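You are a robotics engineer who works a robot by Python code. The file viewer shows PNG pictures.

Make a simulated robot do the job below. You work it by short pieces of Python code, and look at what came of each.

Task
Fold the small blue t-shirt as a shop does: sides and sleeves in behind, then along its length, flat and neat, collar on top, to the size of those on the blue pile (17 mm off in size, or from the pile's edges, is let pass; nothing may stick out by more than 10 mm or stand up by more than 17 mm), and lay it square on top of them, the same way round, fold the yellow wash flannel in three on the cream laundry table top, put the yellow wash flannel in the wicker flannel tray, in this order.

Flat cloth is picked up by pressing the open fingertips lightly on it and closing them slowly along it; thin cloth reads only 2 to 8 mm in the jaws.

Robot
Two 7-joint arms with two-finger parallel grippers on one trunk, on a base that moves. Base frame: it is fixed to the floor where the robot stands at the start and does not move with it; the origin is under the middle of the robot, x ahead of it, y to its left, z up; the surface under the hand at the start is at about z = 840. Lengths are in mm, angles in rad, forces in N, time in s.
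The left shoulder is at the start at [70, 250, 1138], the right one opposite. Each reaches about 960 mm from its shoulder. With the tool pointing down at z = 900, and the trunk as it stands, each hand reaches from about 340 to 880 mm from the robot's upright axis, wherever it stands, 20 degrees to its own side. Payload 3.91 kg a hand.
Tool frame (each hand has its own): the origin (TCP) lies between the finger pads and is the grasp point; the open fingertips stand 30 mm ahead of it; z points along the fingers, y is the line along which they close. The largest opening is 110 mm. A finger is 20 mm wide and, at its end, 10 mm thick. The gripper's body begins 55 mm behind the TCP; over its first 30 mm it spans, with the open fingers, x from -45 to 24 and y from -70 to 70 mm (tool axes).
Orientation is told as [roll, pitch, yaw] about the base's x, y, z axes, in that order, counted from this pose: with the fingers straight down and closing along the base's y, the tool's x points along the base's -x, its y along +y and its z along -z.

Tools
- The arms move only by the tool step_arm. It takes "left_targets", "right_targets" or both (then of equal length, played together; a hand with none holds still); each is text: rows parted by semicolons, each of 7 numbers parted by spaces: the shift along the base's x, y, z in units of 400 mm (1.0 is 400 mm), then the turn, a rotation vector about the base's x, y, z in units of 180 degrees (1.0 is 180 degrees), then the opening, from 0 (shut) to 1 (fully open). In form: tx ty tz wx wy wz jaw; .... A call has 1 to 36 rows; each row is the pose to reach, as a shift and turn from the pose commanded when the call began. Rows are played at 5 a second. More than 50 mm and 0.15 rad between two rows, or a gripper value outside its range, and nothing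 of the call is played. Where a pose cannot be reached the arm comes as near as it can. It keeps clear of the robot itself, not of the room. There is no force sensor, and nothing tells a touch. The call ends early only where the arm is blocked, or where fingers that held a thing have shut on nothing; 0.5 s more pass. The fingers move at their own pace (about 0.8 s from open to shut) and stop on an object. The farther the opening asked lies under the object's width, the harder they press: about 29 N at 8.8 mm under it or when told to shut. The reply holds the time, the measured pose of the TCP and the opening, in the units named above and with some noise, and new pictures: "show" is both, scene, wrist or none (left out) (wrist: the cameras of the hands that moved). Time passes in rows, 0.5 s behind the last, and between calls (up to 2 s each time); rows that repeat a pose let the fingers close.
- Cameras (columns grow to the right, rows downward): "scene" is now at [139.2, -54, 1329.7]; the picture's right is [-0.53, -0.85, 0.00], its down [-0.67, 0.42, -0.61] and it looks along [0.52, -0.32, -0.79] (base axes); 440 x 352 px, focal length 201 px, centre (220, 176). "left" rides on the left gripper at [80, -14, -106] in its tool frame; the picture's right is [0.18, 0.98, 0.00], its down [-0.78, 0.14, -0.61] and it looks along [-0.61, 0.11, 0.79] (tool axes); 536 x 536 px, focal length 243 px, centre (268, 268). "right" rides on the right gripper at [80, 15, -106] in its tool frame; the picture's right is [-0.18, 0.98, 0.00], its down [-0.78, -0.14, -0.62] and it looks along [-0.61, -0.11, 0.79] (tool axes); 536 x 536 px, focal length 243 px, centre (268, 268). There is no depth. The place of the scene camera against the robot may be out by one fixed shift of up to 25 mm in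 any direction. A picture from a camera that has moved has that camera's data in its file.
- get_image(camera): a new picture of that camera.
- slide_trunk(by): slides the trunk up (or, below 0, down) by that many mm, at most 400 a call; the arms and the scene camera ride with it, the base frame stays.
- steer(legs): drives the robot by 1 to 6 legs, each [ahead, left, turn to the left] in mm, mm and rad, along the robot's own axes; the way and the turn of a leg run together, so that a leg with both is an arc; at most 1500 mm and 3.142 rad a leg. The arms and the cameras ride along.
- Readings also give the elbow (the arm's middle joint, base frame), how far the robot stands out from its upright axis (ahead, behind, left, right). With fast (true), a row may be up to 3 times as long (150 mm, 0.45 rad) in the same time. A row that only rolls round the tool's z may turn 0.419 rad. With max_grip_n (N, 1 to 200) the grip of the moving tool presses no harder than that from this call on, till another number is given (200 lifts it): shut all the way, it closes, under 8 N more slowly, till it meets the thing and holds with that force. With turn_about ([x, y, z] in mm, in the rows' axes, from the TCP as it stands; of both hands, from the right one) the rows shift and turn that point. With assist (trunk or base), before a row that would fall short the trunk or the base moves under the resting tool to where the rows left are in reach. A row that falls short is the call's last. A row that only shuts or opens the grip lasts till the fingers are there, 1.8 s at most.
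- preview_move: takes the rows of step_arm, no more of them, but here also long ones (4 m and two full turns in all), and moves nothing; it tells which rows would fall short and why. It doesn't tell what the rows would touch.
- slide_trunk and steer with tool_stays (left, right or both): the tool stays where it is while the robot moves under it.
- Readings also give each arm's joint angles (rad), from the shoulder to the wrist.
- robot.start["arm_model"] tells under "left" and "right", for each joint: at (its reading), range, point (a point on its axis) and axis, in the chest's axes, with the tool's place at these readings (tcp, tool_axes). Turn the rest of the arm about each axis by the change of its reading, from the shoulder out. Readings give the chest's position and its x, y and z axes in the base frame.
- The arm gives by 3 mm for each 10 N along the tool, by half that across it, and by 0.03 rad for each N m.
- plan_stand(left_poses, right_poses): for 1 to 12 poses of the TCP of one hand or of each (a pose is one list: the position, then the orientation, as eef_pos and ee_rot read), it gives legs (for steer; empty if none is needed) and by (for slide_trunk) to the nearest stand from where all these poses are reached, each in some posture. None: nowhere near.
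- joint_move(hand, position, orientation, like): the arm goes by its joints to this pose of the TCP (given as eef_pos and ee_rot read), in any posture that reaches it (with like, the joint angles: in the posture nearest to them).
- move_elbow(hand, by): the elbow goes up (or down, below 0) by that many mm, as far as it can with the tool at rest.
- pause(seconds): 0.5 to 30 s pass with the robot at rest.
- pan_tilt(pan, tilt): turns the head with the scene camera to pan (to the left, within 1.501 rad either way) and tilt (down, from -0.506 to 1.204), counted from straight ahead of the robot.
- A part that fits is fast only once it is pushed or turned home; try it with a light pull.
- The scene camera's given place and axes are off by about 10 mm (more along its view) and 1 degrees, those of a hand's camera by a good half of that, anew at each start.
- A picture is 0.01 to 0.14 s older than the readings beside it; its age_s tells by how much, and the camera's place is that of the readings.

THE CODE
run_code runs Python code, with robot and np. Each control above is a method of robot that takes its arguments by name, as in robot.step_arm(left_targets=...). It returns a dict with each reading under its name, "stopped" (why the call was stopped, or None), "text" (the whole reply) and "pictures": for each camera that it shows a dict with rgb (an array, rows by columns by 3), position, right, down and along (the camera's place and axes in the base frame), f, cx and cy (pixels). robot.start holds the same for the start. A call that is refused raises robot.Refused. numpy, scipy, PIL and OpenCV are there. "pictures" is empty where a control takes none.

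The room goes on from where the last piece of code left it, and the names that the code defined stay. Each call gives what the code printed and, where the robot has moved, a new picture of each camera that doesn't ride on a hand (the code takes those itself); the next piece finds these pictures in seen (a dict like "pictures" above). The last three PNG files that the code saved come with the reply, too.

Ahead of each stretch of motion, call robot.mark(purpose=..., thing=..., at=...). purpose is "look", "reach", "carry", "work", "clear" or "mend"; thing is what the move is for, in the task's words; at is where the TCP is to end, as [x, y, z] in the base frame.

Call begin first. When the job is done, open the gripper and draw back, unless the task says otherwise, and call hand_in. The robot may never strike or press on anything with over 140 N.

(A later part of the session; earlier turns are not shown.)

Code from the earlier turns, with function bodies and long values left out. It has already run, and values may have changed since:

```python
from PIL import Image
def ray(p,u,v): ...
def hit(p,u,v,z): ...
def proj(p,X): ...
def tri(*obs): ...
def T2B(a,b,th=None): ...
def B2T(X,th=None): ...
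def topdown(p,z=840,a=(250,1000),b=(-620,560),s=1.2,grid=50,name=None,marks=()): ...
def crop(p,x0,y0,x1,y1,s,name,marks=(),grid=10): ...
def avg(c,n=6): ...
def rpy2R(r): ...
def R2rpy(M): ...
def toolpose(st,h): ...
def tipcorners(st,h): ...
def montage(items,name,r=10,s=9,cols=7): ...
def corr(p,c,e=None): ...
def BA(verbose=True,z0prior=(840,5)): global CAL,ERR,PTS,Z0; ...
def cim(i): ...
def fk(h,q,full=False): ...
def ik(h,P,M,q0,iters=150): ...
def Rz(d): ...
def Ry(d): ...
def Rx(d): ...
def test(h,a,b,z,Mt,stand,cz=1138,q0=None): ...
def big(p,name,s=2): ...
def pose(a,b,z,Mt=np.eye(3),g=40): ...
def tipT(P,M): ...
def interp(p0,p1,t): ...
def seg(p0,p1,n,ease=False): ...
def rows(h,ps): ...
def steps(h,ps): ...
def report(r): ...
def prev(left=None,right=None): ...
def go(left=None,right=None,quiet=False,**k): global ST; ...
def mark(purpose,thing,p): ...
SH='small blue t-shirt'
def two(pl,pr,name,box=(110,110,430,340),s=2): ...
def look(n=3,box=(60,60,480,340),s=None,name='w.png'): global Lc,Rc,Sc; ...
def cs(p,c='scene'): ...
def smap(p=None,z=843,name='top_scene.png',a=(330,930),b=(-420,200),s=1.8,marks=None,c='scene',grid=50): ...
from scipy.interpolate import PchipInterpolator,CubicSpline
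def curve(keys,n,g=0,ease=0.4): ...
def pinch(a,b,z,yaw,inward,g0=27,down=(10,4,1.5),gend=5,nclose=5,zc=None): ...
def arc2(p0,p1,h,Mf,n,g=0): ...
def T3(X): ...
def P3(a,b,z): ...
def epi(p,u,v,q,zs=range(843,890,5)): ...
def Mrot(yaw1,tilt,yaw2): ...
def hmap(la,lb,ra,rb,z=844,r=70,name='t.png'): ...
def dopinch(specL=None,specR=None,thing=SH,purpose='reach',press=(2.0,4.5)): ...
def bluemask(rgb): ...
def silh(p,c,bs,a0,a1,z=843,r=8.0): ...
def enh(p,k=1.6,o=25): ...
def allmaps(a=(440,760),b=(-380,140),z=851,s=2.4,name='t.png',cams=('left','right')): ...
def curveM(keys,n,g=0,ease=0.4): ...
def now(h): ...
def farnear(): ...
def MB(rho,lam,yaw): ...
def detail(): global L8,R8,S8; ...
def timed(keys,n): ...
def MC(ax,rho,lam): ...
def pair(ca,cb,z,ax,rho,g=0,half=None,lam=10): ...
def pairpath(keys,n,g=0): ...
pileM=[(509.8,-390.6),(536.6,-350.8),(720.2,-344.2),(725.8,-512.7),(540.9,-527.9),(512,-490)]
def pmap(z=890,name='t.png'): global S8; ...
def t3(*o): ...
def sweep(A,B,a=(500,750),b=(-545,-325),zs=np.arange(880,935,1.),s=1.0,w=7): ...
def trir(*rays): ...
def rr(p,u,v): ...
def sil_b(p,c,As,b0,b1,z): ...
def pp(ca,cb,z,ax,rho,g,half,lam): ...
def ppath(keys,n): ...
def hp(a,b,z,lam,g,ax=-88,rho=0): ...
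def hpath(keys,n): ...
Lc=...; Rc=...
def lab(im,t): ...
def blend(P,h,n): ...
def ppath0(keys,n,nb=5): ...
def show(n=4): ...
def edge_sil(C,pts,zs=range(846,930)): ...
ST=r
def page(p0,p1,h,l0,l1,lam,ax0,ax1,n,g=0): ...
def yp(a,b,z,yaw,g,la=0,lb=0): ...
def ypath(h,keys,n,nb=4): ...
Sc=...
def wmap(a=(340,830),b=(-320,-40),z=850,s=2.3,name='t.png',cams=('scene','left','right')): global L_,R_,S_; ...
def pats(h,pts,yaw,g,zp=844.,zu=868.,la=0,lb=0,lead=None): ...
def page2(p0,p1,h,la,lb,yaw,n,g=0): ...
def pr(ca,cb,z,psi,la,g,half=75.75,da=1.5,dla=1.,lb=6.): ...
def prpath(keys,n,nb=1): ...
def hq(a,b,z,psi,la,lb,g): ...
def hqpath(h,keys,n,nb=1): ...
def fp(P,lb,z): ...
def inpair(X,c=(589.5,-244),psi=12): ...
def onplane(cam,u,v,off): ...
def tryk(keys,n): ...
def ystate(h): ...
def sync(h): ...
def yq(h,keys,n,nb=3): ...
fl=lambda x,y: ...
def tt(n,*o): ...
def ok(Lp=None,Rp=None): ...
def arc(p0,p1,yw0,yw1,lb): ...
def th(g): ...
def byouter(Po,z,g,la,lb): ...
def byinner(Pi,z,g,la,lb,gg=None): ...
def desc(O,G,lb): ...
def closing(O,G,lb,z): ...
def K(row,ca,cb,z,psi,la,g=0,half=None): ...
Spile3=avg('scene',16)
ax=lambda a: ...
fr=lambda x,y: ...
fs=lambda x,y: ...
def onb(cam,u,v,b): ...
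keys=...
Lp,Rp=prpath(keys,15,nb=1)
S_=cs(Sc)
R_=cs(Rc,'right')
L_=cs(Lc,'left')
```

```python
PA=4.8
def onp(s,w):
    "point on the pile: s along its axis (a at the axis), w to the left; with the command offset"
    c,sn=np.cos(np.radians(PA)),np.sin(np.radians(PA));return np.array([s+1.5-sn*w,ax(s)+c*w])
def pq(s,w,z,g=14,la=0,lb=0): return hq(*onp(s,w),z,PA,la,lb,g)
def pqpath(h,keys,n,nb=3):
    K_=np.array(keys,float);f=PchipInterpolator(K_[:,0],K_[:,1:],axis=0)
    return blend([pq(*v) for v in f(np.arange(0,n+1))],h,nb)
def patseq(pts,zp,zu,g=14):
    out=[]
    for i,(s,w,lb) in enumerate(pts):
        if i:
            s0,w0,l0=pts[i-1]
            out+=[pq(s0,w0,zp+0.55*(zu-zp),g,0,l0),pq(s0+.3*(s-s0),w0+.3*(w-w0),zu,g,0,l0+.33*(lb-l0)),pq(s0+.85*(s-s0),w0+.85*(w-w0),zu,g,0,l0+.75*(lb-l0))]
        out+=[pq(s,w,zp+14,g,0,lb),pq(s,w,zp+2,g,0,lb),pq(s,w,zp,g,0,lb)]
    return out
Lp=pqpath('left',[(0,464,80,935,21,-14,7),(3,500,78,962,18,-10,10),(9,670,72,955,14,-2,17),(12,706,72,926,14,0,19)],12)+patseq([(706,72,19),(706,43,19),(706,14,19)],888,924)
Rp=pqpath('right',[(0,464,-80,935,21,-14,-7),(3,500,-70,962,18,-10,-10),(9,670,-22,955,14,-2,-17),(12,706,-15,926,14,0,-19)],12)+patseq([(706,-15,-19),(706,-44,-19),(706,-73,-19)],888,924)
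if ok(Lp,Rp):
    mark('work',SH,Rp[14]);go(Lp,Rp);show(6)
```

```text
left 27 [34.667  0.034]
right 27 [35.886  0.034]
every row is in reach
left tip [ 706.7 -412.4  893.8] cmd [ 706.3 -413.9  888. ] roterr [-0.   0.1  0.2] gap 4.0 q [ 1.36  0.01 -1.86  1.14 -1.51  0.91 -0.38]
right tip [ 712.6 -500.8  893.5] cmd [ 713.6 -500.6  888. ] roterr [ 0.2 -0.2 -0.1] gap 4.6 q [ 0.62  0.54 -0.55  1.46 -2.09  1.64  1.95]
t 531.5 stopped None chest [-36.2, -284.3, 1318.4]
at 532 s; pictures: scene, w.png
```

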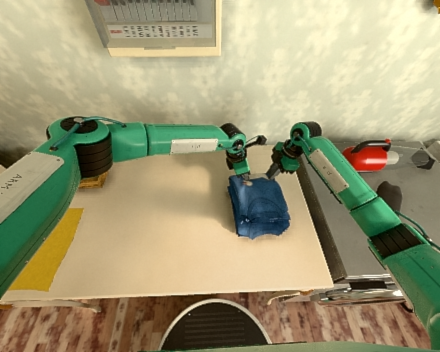

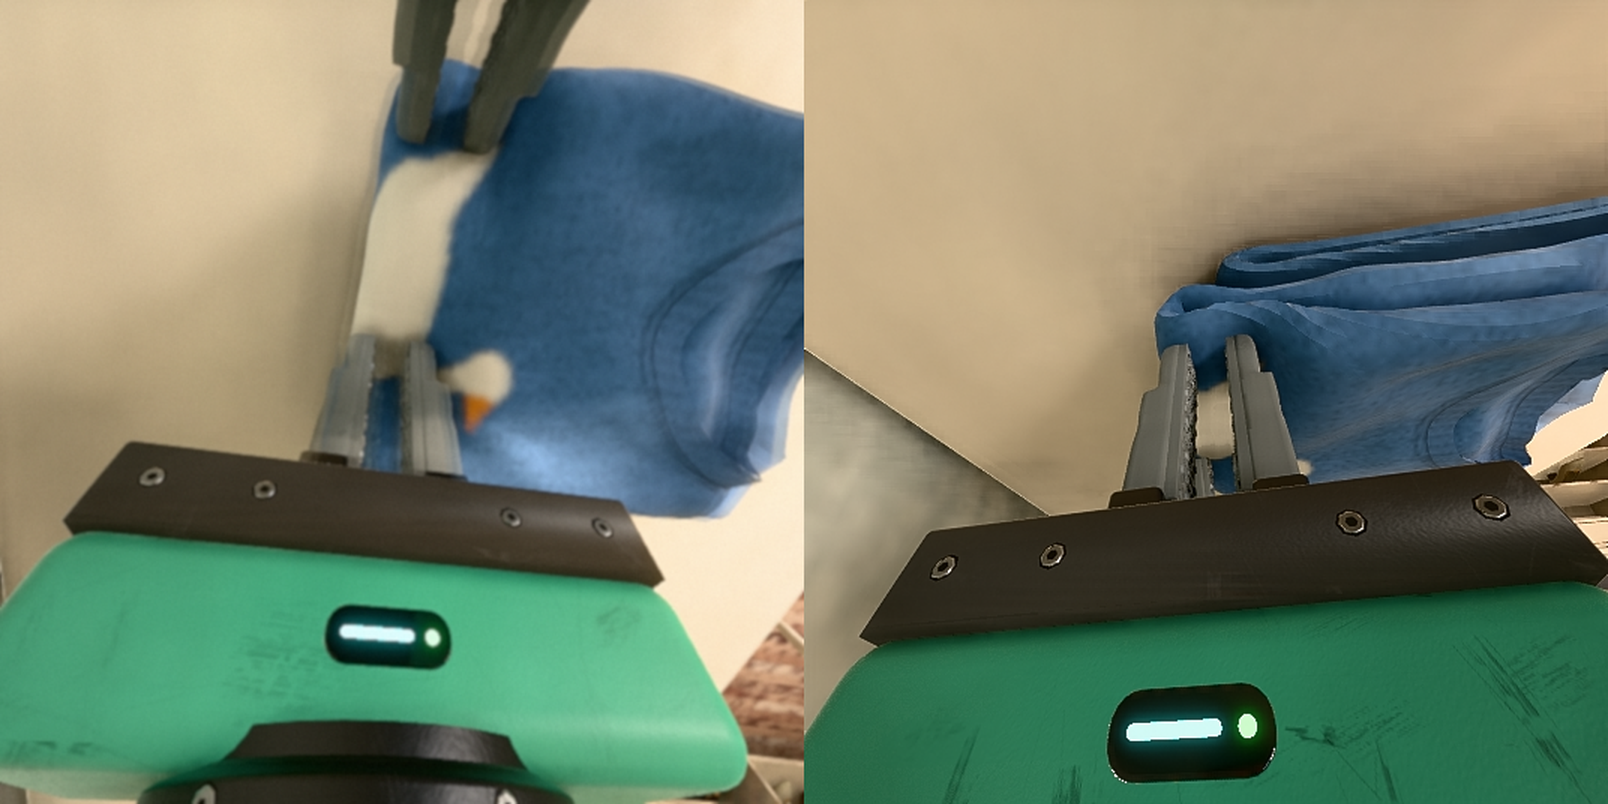

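```python
look(8);S_=cs(Sc);R_=cs(Rc,'right');L_=cs(Lc,'left')
print(ST['text'][:1500])
Image.fromarray(np.hstack([np.array(Image.fromarray(c['rgb']).crop((215,160,305,250)).resize((810,810),Image.LANCZOS)) for c in (Sc,Spile3)])).point(lambda p:int(255*(p/255)**0.7)).save('s.png')
Image.fromarray(Rc['rgb']).crop((210,120,536,330)).resize((1630,1050),Image.LANCZOS).point(lambda p:int(255*(p/255)**0.7)).save('z.png')
print(T3(R_['position']))
print([onb(R_,(1220-804)/1.5,265/1.5,b) for b in (-503,-510,-517,-524)])
```

```text
t: 531.5
left_eef_pos: [473.0, -660.8, 922.2]
left_ee_rot: [0.007, 0.332, 1.246]
left_finger_gap: 4.0
left_joint angles: [1.365, 0.009, -1.859, 1.138, -1.513, 0.913, -0.375]
left_elbow: [476.9, -252.1, 1230.9]
right_eef_pos: [434.6, -762.0, 921.8]
right_ee_rot: [-0.01, -0.335, 1.241]
right_finger_gap: 4.6
right_joint angles: [0.621, 0.536, -0.553, 1.463, -2.091, 1.642, 1.946]
right_elbow: [44.0, -804.9, 1044.0]
left joints allow a turn about the tool's z of: [2.618, -3.665]
right joints allow a turn about the tool's z of: [1.396, -5.061]
trunk travel left (down, up): [-753.0, 187.0]
robot x, y, heading: [-37.6, -281.9, -0.414]
stands out: [690.0, 290.0, 310.0, 530.0]
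chest position: [-36.2, -284.3, 1318.4]
chest axes: [[0.9154, -0.4025, -0.003], [0.4025, 0.9154, 0.0009], [0.0024, -0.002, 1.0]]
head pan, tilt: [-0.052, 0.911]
[ 712.9 -614.8  987.6]
[array([ 705., -503.,  837.]), array([ 706., -510.,  846.]), array([ 706., -517.,  856.]), array([ 706., -524.,  865.])]
at 532 s; pictures: w.png, s.png, z.png
```

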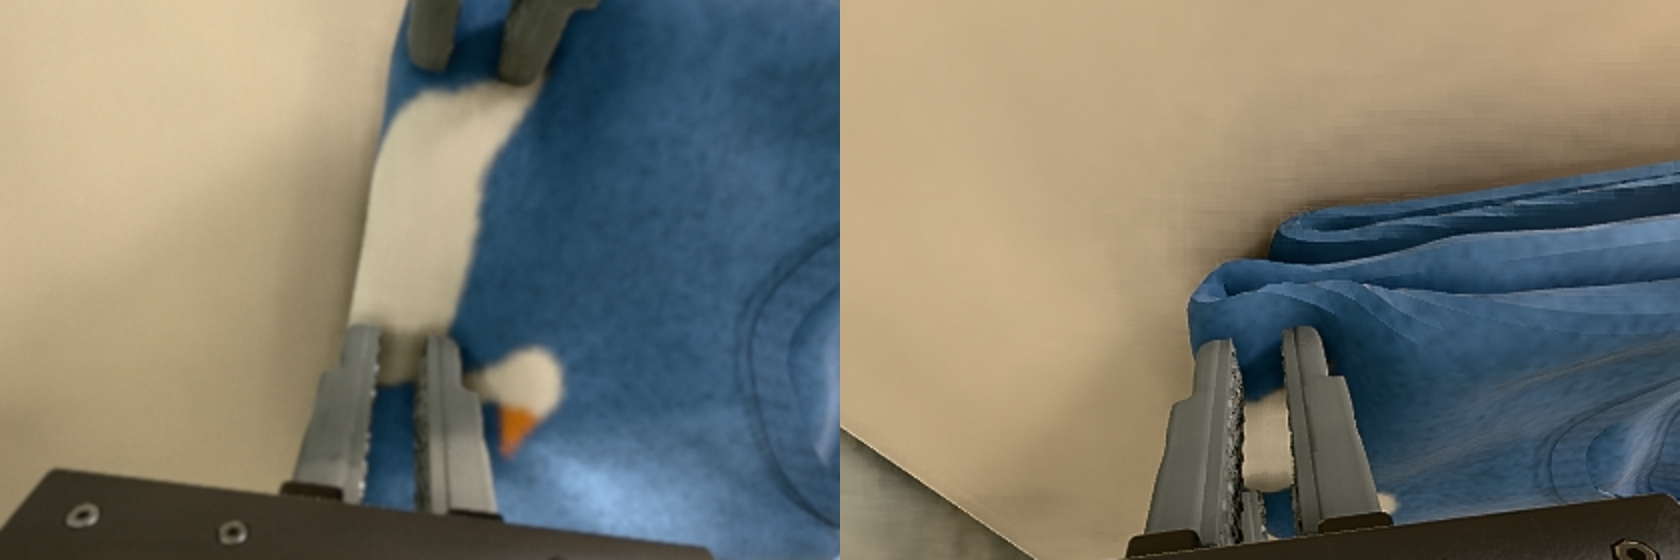

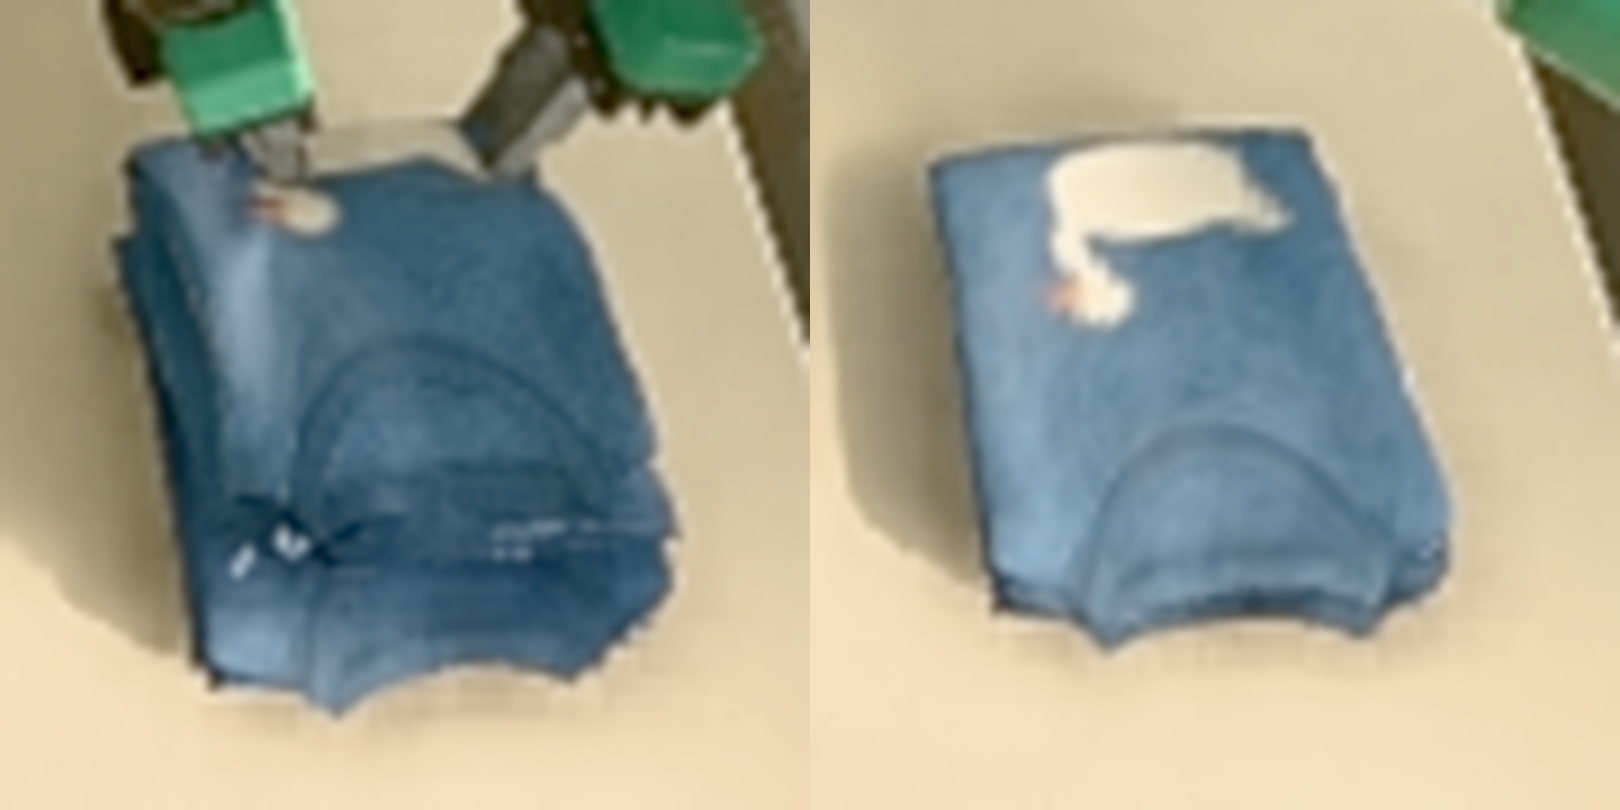

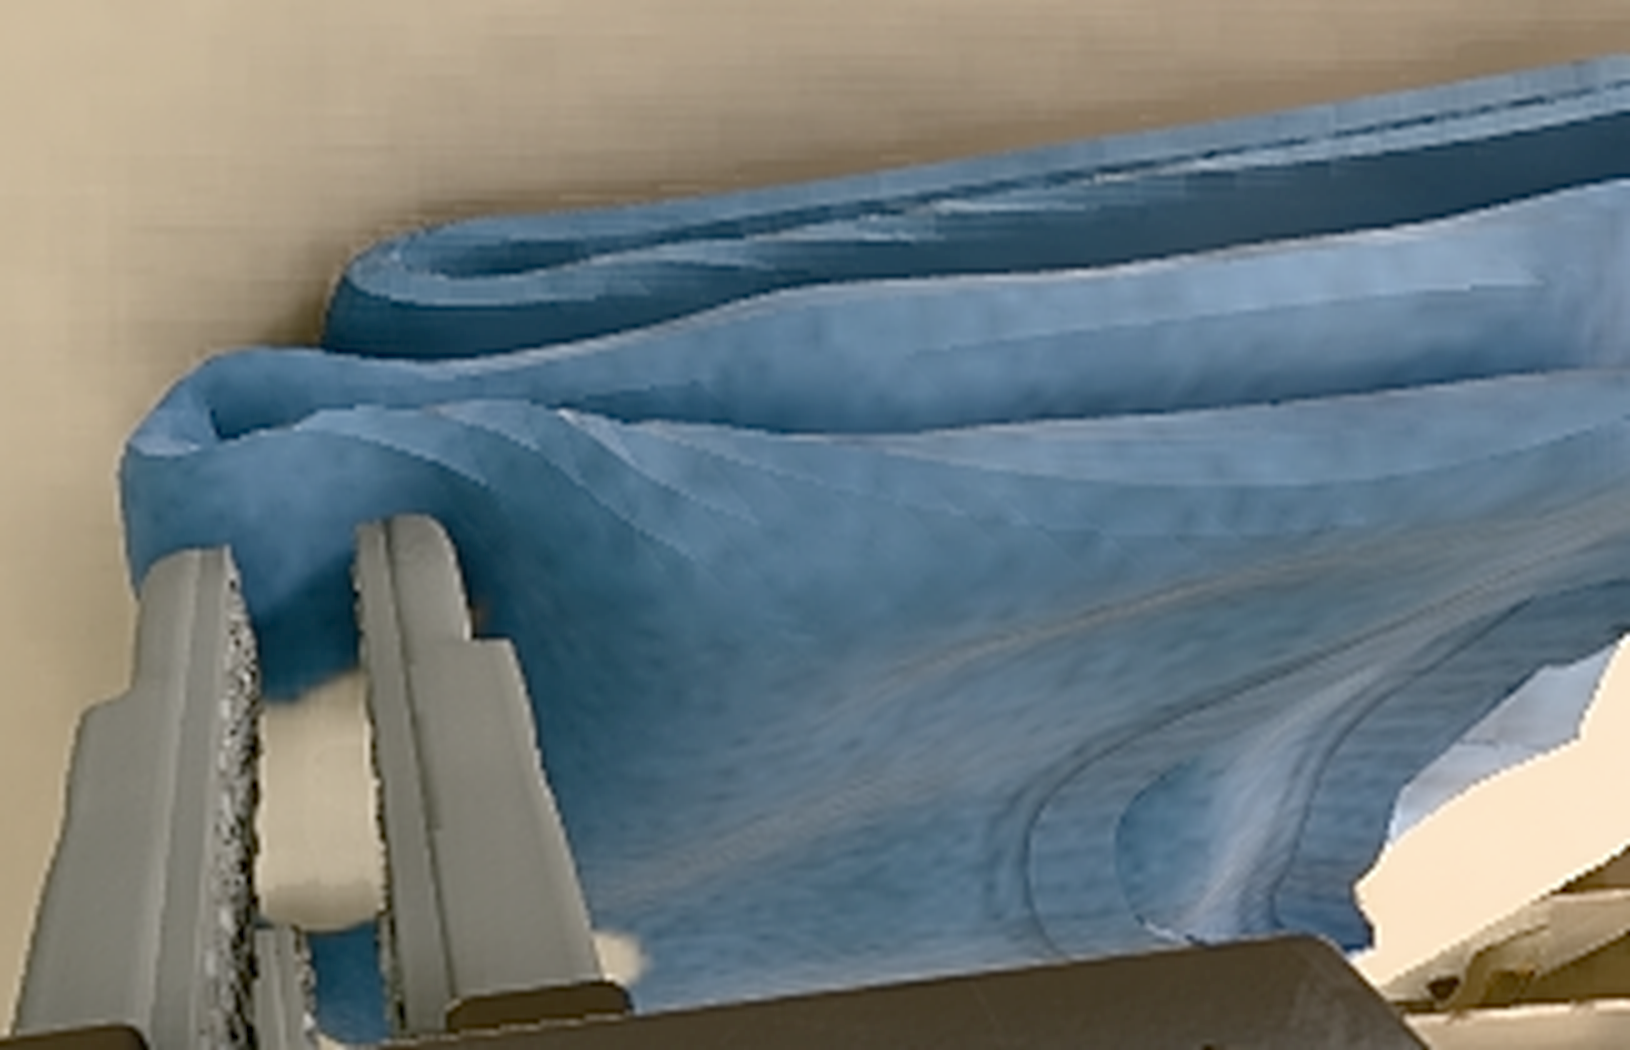

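```python
Lp=pqpath('left',[(0,706,14,888,14,0,19),(3,706,15,925,14,0,19),(8,690,110,965,14,0,14)],8,nb=1)
Rp=pqpath('right',[(0,706,-73,888,14,0,-19),(3,706,-74,925,14,0,-19),(8,660,-105,965,14,0,-14)],8,nb=1)
if ok(Lp,Rp):
    mark('mend',SH,Rp[-1]);go(Lp,Rp);show(8);S_=cs(Sc);R_=cs(Rc,'right');L_=cs(Lc,'left')
    Image.fromarray(np.hstack([topdown(S_,z=873,a=(450,770),b=(-570,-310),s=2.8,grid=20),topdown(cs(Spile3),z=873,a=(450,770),b=(-570,-310),s=2.8,grid=20)])).point(lambda p:int(255*(p/255)**0.8)).save('t.png')
```

```text
left 8 [29.695  0.027]
right 8 [17.915  0.027]
every row is in reach
left tip [ 680.5 -317.8  966.2] cmd [ 682.3 -319.6  965. ] roterr [-0.   0.3  0.4] gap 14.2 q [ 1.54  0.24 -1.88  1.49 -1.5   1.01 -0.26]
right tip [ 668.2 -535.3  966. ] cmd [ 670.3 -536.4  965. ] roterr [ 0.2 -0.2  0. ] gap 13.7 q [ 0.64  0.7  -0.56  1.72 -2.    1.77  2.09]
t 534.2 stopped None chest [-35.0, -284.6, 1317.3]
at 534 s; pictures: scene, w.png, t.png
```

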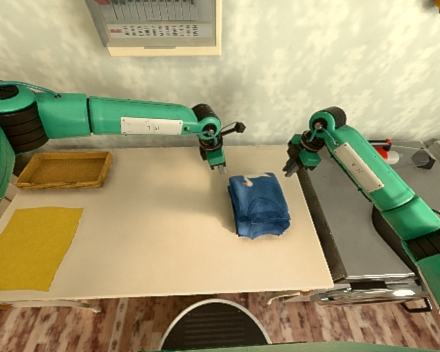

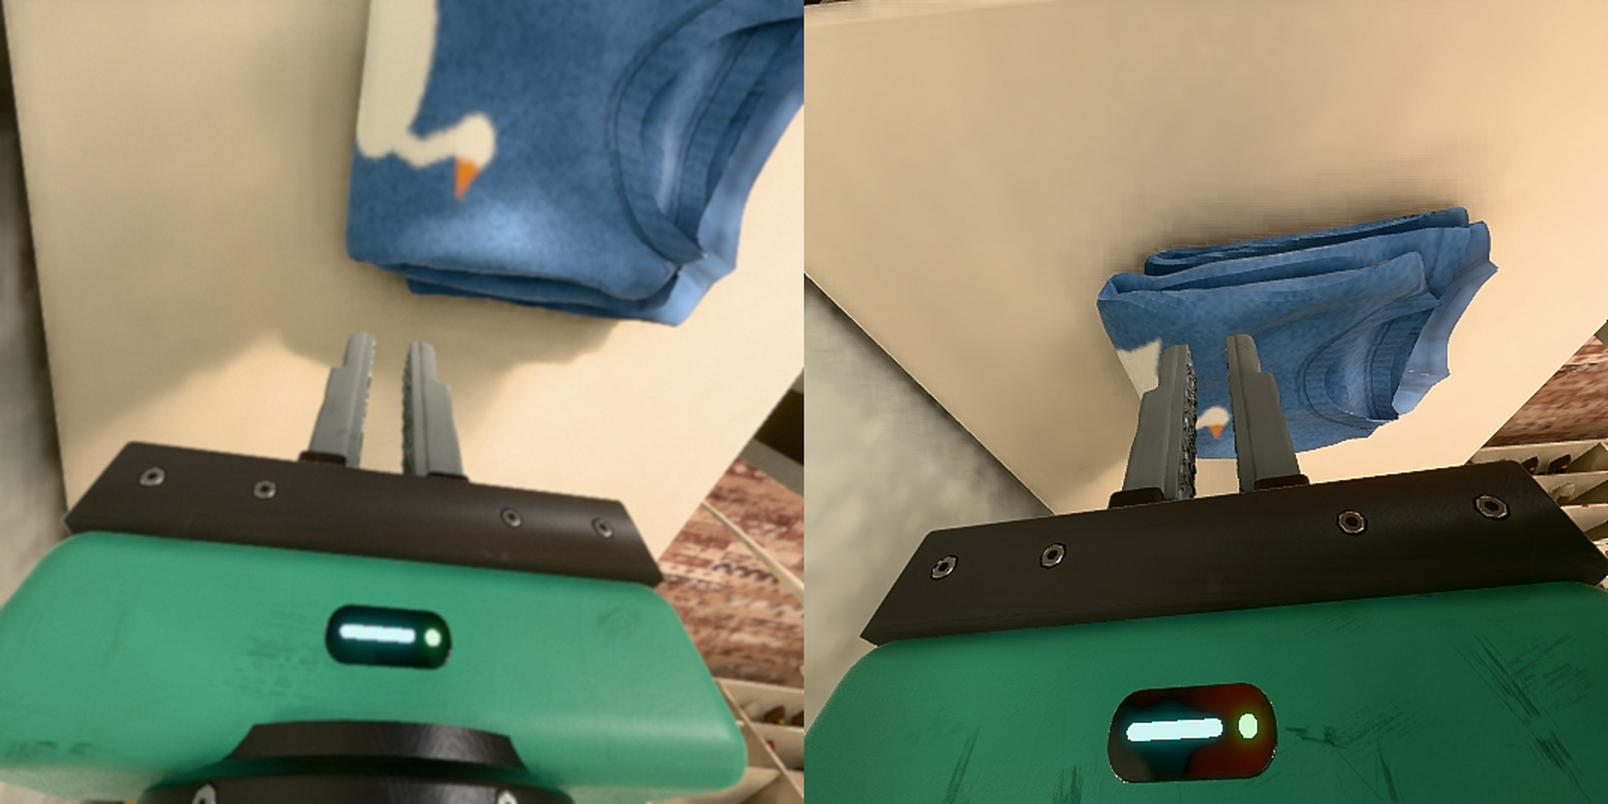

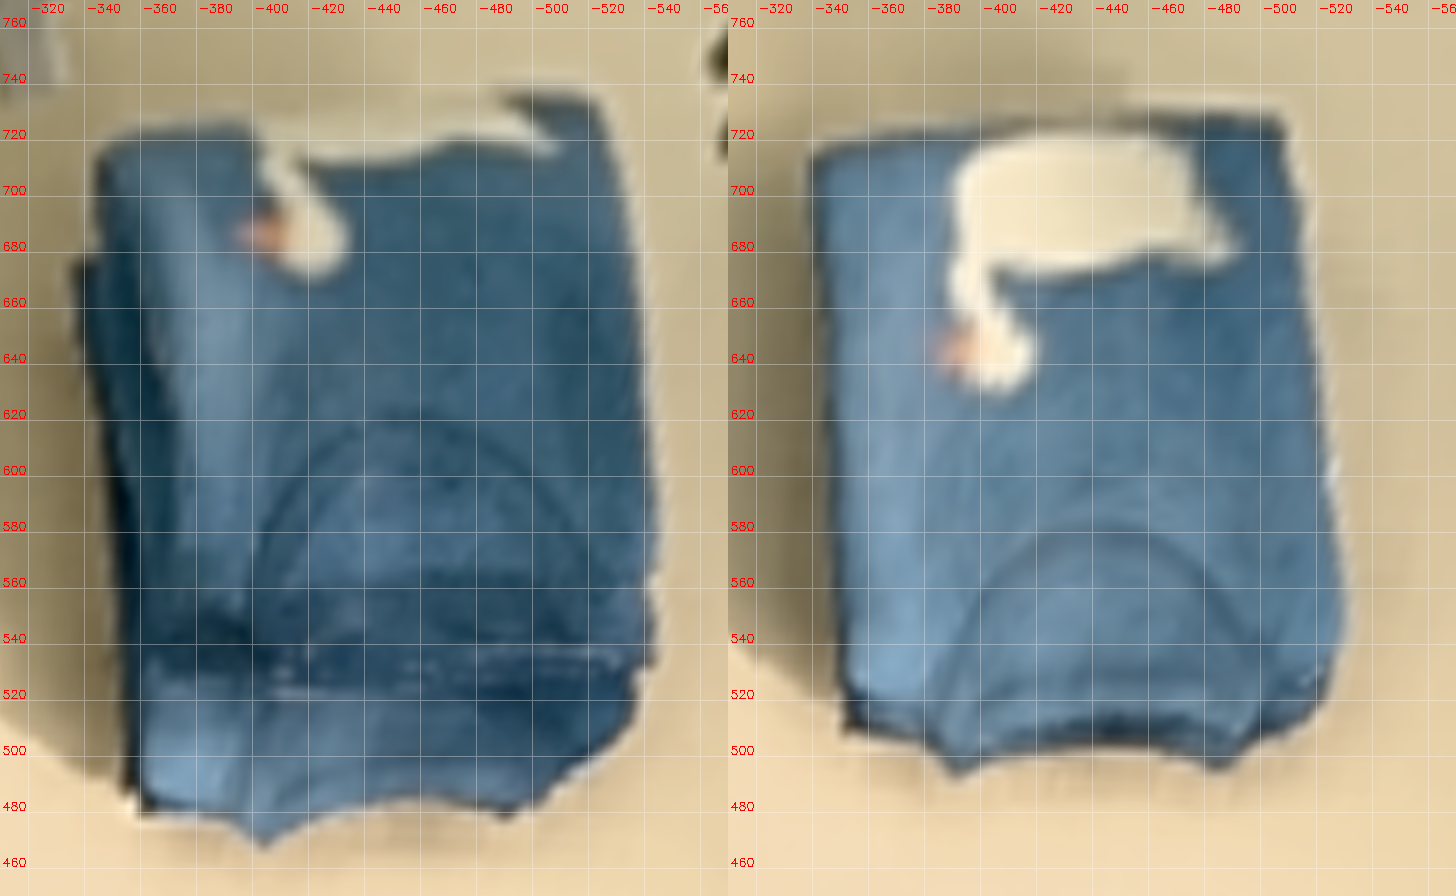

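```python
Image.fromarray(Lc['rgb']).crop((220,0,536,230)).resize((1580,1150),Image.LANCZOS).point(lambda p:int(255*(p/255)**0.7)).save('l.png')
Image.fromarray(Rc['rgb']).crop((185,125,475,320)).resize((1595,1073),Image.LANCZOS).point(lambda p:int(255*(p/255)**0.7)).save('z.png')
Sx=avg('scene',16);S_=cs(Sx)
Image.fromarray(Sx['rgb']).crop((220,165,300,245)).resize((1040,1040),Image.LANCZOS).point(lambda p:int(255*(p/255)**0.65)).save('s.png')
print(T3(L_['position']),T3(R_['position']));print(pileM)
```

```text
[ 695.8 -365.6 1118.6] [ 667.5 -640.3 1069.2]
[(509.8, -390.6), (536.6, -350.8), (720.2, -344.2), (725.8, -512.7), (540.9, -527.9), (512, -490)]
at 534 s; pictures: l.png, z.png, s.png
```

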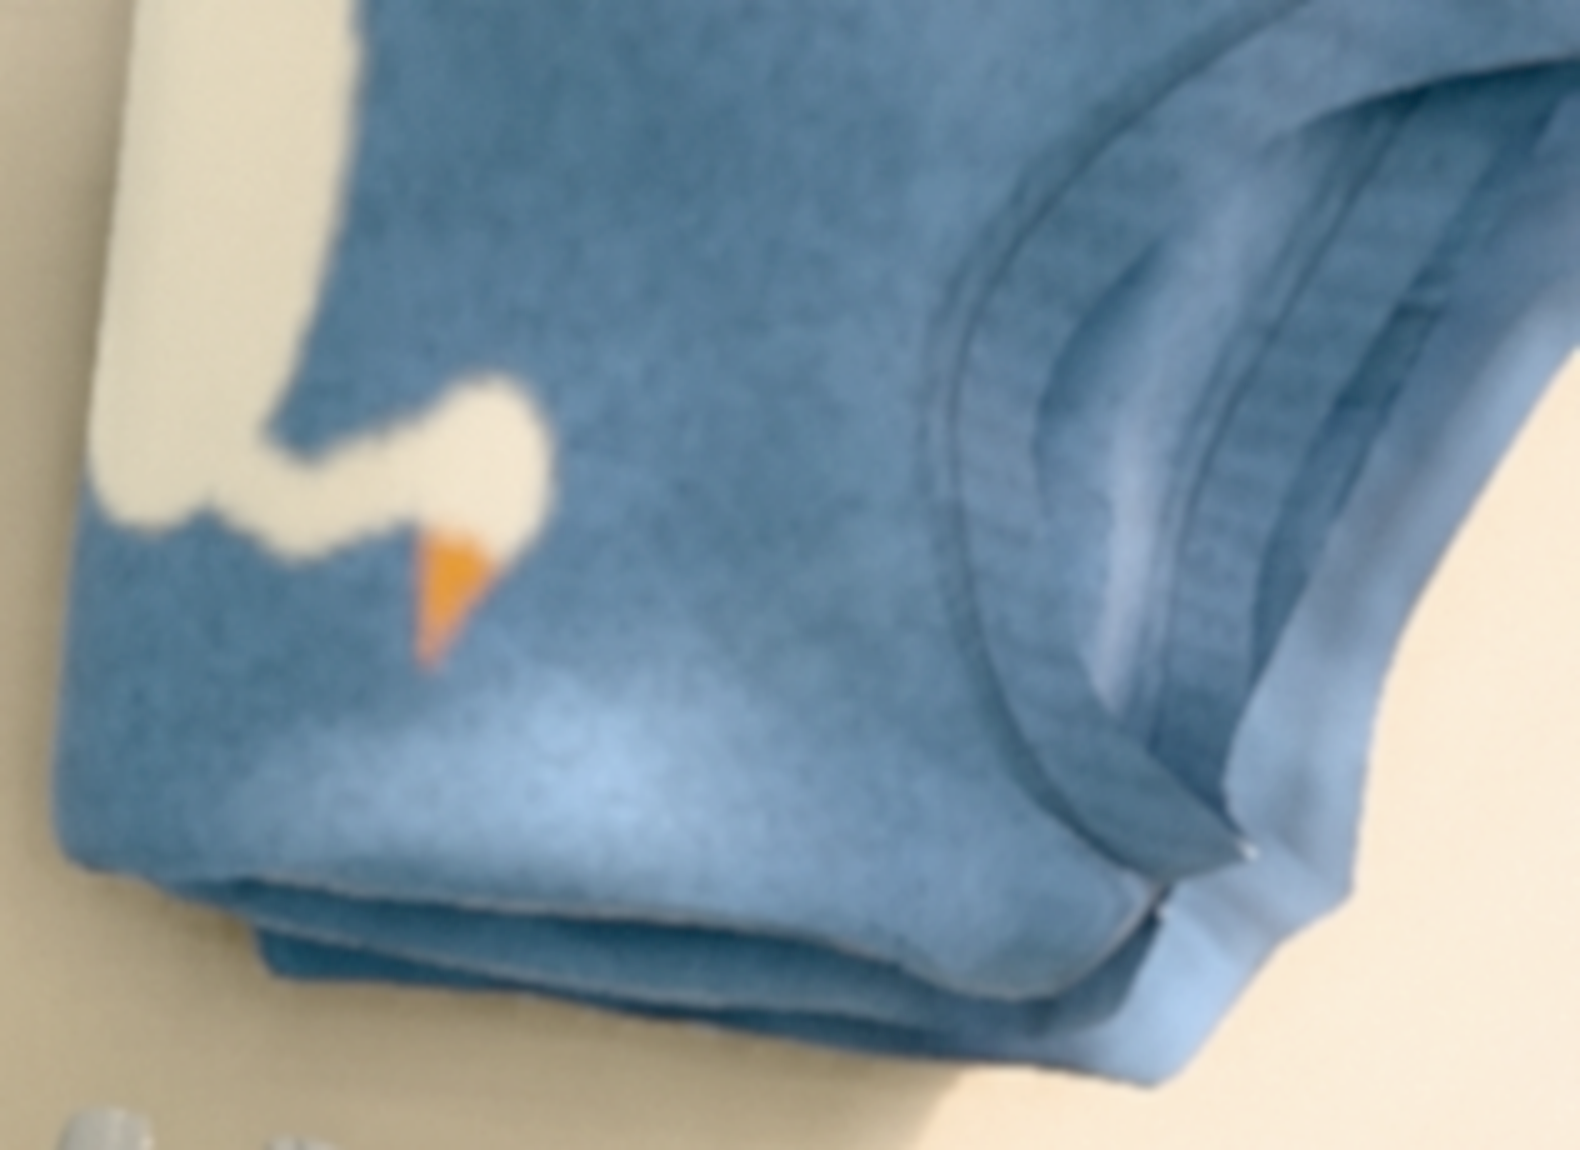

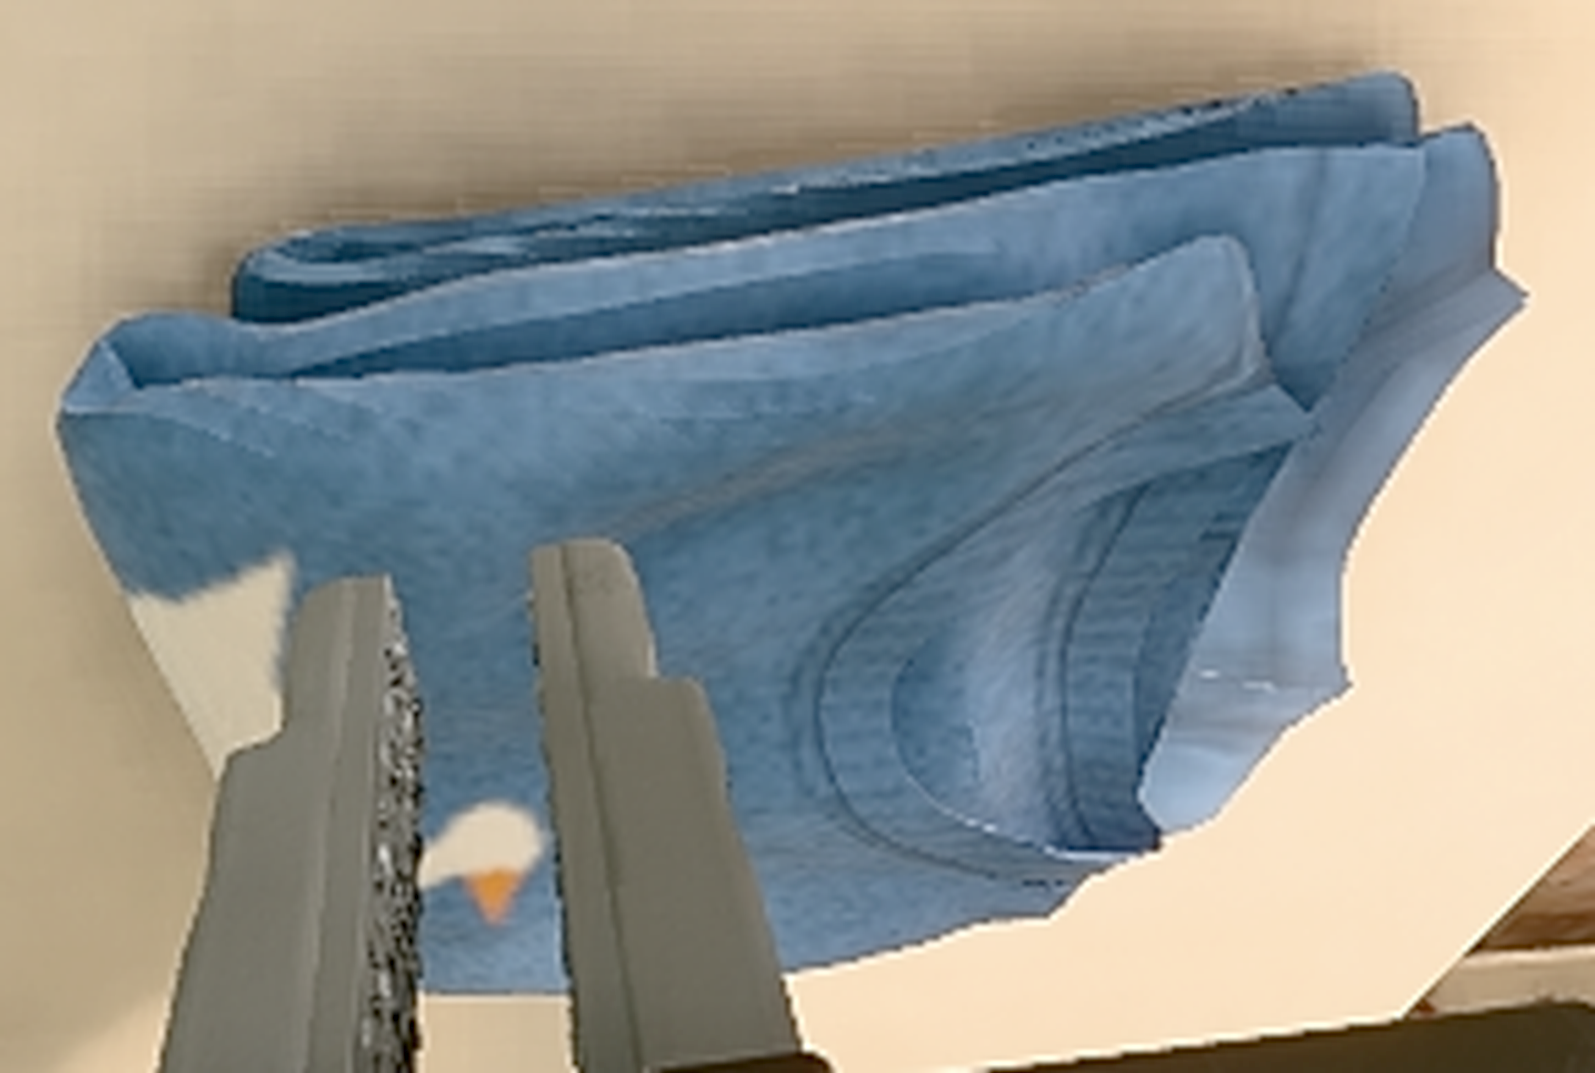

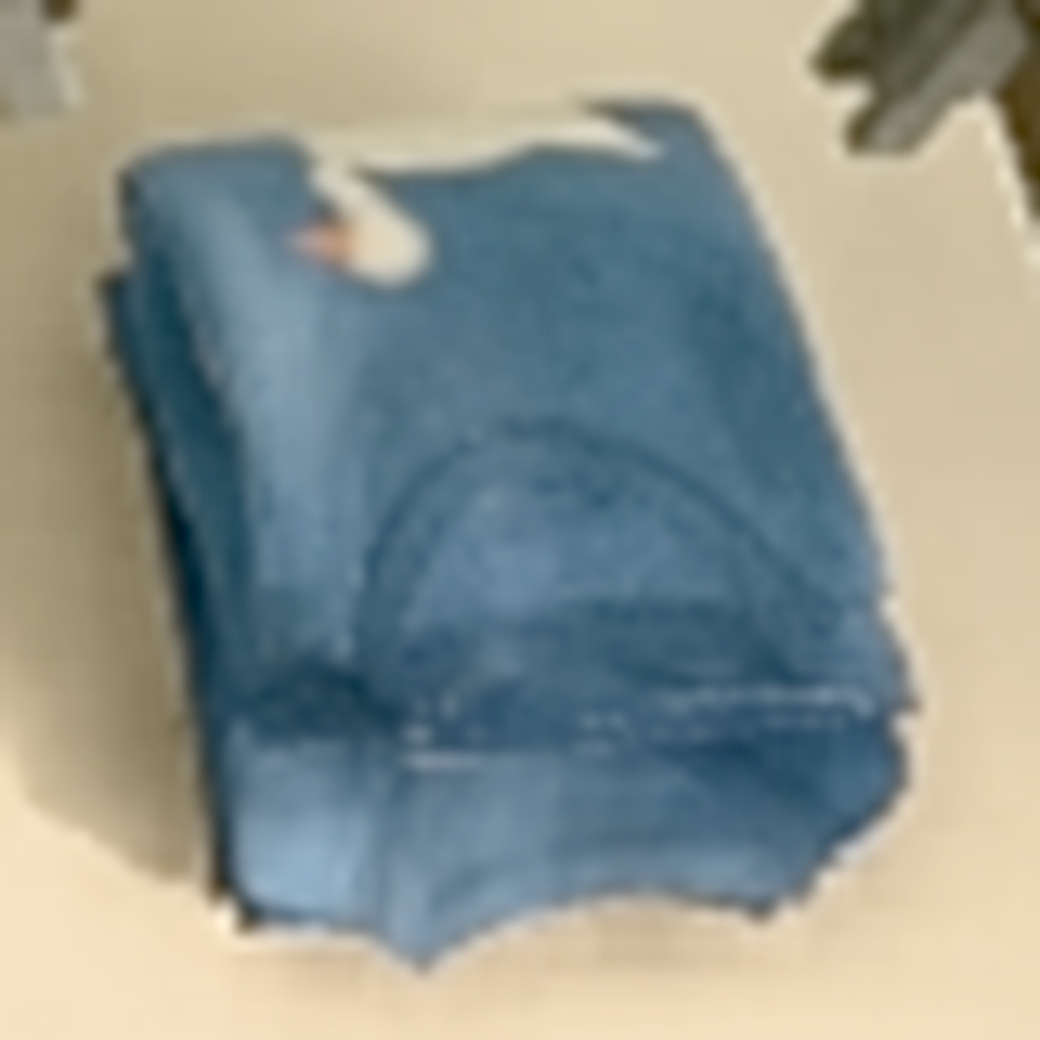

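```python
fl=lambda x,y:(220+x/5,y/5);fr=lambda x,y:(185+x/5.5,125+y/5.5);fs=lambda x,y:(220+x/13,165+y/13)
tt('beak',(L_,*fl(428,678)),(R_,*fr(497,928)))
tt('apex',(L_,*fl(955,440)),(R_,*fr(820,700)))
tt('backneck',(L_,*fl(1275,560)),(R_,*fr(1137,690)))
tt('neckL',(L_,*fl(1255,852)),(R_,*fr(1160,845)))
tt('neckLbase',(L_,*fl(1160,882)),(R_,*fr(1078,880)))
tt('shL',(L_,*fl(1020,998)),(R_,*fr(985,920)))
tt('shL_s',(L_,*fl(1020,998)),(S_,*fs(255,690)))
tt('hemL',(L_,*fl(1115,1012)),(S_,*fs(225,735)))
tt('shR',(R_,*fr(1235,238)),(S_,*fs(885,600)))
tt('neckR',(R_,*fr(1310,410)),(S_,*fs(790,660)))
tt('hemR',(R_,*fr(1425,148)),(S_,*fs(915,708)))
tt('farR',(R_,*fr(60,410)),(S_,*fs(698,105)))
tt('farL',(L_,*fl(62,850)),(S_,*fs(122,178)))
tt('tail',(R_,*fr(285,553)),(S_,*fs(668,152)))
tt('p_neckL',(L_,*fl(1352,893)),(R_,*fr(1352,685)))
tt('p_neckL_s',(L_,*fl(1352,893)),(S_,*fs(422,970)))
tt('p_shL',(L_,*fl(1155,1087)),(S_,*fs(232,895)))
tt('p_farL',(L_,*fl(272,975)),(S_,*fs(98,280)))
tt('p_shR',(R_,*fr(1478,127)),(S_,*fs(908,770)))
print('p_neckR',[T3(hit(R_,*fr(1527,295),z)).round(0) for z in (865,872)])
print('p_farR low',[onb(R_,*fr(235,285),b) for b in (-503,-510,-517)])
print('bottom far R',[onb(R_,*fr(110,335),b) for b in (-510,-517,-524)])
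```

```text
beak [ 666.  -388.   911.9] [3.7, 3.7]
apex [ 599.2 -441.1  899.9] [4.5, 4.5]
backneck [ 541.5 -441.1  903. ] [2.4, 2.4]
neckL [ 527.3 -402.1  913.5] [2.9, 2.9]
neckLbase [ 541.9 -393.4  915.4] [3.4, 3.4]
shL [ 553.5 -371.2  911.3] [5.1, 5.1]
shL_s [ 534.3 -369.5  892.9] [2.2, 2.2]
hemL [ 519.9 -366.1  898.1] [8.2, 8.2]
shR [ 555.  -532.3  894.6] [1.9, 1.9]
neckR [ 535.6 -503.2  899.4] [0.4, 0.4]
hemR [ 527.8 -537.2  885.6] [0.6, 0.6]
farR [ 727.3 -518.2  888.9] [4.3, 4.3]
farL [ 712.6 -345.4  871.8] [0.4, 0.4]
tail [ 695.4 -499.7  906.4] [3.0, 3.0]
p_neckL [ 474.5 -407.4  878.6] [2.8, 2.8]
p_neckL_s [ 467.4 -406.1  874.7] [2.4, 2.4]
p_shL [ 486.2 -361.2  878.2] [2.9, 2.9]
p_farL [ 669.1 -335.5  881.5] [0.5, 0.5]
p_shR [ 514.7 -534.7  876.8] [0.5, 0.5]
p_neckR [array([ 481., -496.,  865.]), array([ 487., -501.,  872.])]
p_farR low [array([ 709., -503.,  836.]), array([ 707., -510.,  848.]), array([ 705., -517.,  860.])]
bottom far R [array([ 728., -510.,  861.]), array([ 725., -517.,  872.]), array([ 722., -524.,  883.])]
at 534 s; pictures: none, as the robot has not moved
```

```python
for p in [(60,800),(90,450),(115,200),(135,10)]: print('L',[T3(hit(L_,*fl(*p),z)).round(0)[:2] for z in (872,885)])
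for p in [(60,420),(125,600),(215,770)]: print('R',[T3(hit(R_,*fr(*p),z)).round(0)[:2] for z in (872,885)])
l0=sync('left');r0=sync('right')
Lp=yq('left',[(0,*l0,95.8,14,0,14),(6,545,-350,960,60,40,0,6),(12,455,-440,925,22,68,0,0),(15,450,-456,885,10,70,0,0),(18,451,-456.5,851,10,70,0,0)],18,nb=3)
Rp=yq('right',[(0,*r0,95.8,14,0,-14),(6,715,-500,965,132,45,5,-7),(12,748,-438,940,172,85,13,0),(15,748,-432,900,184,90,15,0),(18,742,-432.5,864,184,90,15,0)],18,nb=3)
if ok(Lp,Rp):
    mark('mend','blue pile',Lp[-1]);go(Lp,Rp);show(6)
```

```text
L [array([ 715., -354.]), array([ 714., -355.])]
L [array([ 722., -407.]), array([ 720., -405.])]
L [array([ 725., -440.]), array([ 724., -436.])]
L [array([ 728., -461.]), array([ 726., -456.])]
R [array([ 738., -502.]), array([ 734., -511.])]
R [array([ 738., -458.]), array([ 734., -470.])]
R [array([ 732., -403.]), array([ 728., -419.])]
left 18 [26.975  0.116]
right 18 [16.306  0.125]
every row is in reach
left tip [ 449.3 -454.7  851.9] cmd [ 451.  -456.5  851. ] roterr [ 0.3 -0.3  0.4] gap 69.1 q [ 1.39 -0.26 -2.07  1.55 -1.77  1.13 -1.08]
right tip [ 740.4 -431.3  864.3] cmd [ 742.  -432.5  864. ] roterr [ 0.3  0.2 -0. ] gap 90.6 q [ 1.01  0.35 -1.15  1.06 -1.96  1.69  0.57]
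t 538.2 stopped None chest [-34.7, -285.7, 1317.2]
at 538 s; pictures: scene, w.png
```

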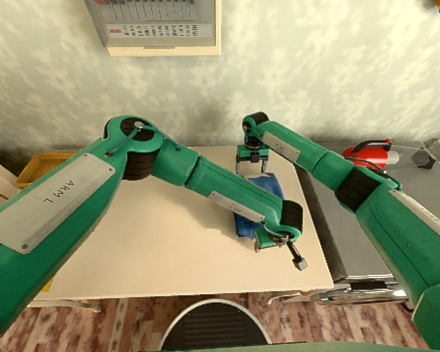

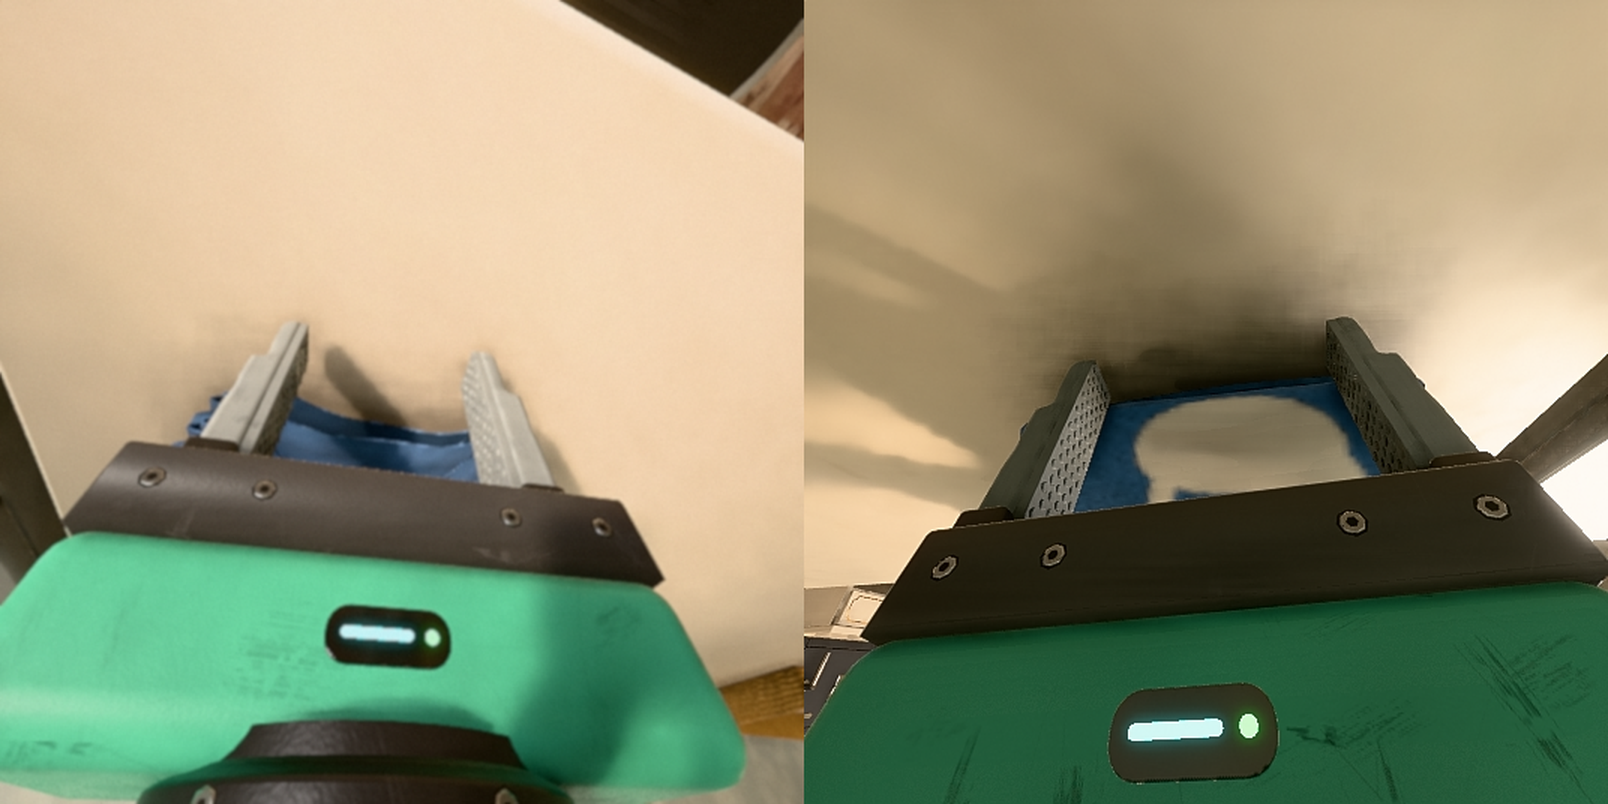

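```python
Lp=yq('left',[(0,451,-456.5,851,10,70,0,0),(4,465,-455,851,9.5,70,0,0),(14,487,-446,851,5,70,0,0)],14,nb=1)
Rp=yq('right',[(0,742,-432.5,864,184,90,15,0),(4,737,-432.5,866,184.5,90,15,0),(14,736,-430,881,185,90,15,0)],14,nb=1)
if ok(Lp,Rp):
    mark('mend','blue pile',Lp[-1]);go(Lp,Rp);show(4)
    # draw back and come round to the collar, seen from the front
    Lp=yq('left',[(0,487,-446,851,5,70,0,0),(3,465,-448,856,7,66,0,0),(8,440,-420,905,40,45,-8,3),(16,440,-340,935,95,26,-25,10)],16,nb=1)
    Rp=yq('right',[(0,736,-430,881,185,90,15,0),(3,752,-431,890,183,88,13,0),(8,735,-475,955,150,55,6,-5),(16,600,-560,965,96,26,-5,-12)],16,nb=1)
    if ok(Lp,Rp):
        mark('mend',SH,Lp[-1]);go(Lp,Rp);show(8);S_=cs(Sc);R_=cs(Rc,'right');L_=cs(Lc,'left')
        Image.fromarray(np.hstack([topdown(S_,z=873,a=(450,770),b=(-570,-310),s=2.8,grid=20),topdown(cs(Spile3),z=873,a=(450,770),b=(-570,-310),s=2.8,grid=20)])).point(lambda p:int(255*(p/255)**0.8)).save('t.png')
```

```text
left 14 [3.851 0.009]
right 14 [2.191 0.002]
every row is in reach
left tip [ 483.1 -444.8  851.7] cmd [ 487. -446.  851.] roterr [0.3 0.  0.8] gap 69.5 q [ 1.4  -0.22 -2.06  1.5  -1.73  1.11 -1.26]
right tip [ 736.7 -430.1  882.4] cmd [ 736. -430.  881.] roterr [ 0.3 -0.1 -0.2] gap 90.5 q [ 1.02  0.37 -1.14  1.11 -1.95  1.72  0.58]
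t 541.5 stopped None chest [-34.8, -285.7, 1317.2]
left 16 [15.881  0.132]
right 16 [27.892  0.131]
every row is in reach
left tip [ 439.  -338.8  936.2] cmd [ 440. -340.  935.] roterr [-0.1  0.3  0.2] gap 27.1 q [ 1.36  0.09 -2.    2.2  -2.48  1.46  0.74]
right tip [ 597.8 -560.   966. ] cmd [ 600. -560.  965.] roterr [ 0.1 -0.1  0.2] gap 25.5 q [ 0.56  0.99 -0.69  2.01 -1.94  1.52  2.22]
t 545.8 stopped None chest [-36.0, -285.3, 1318.3]
at 546 s; pictures: scene, w.png, t.png
```

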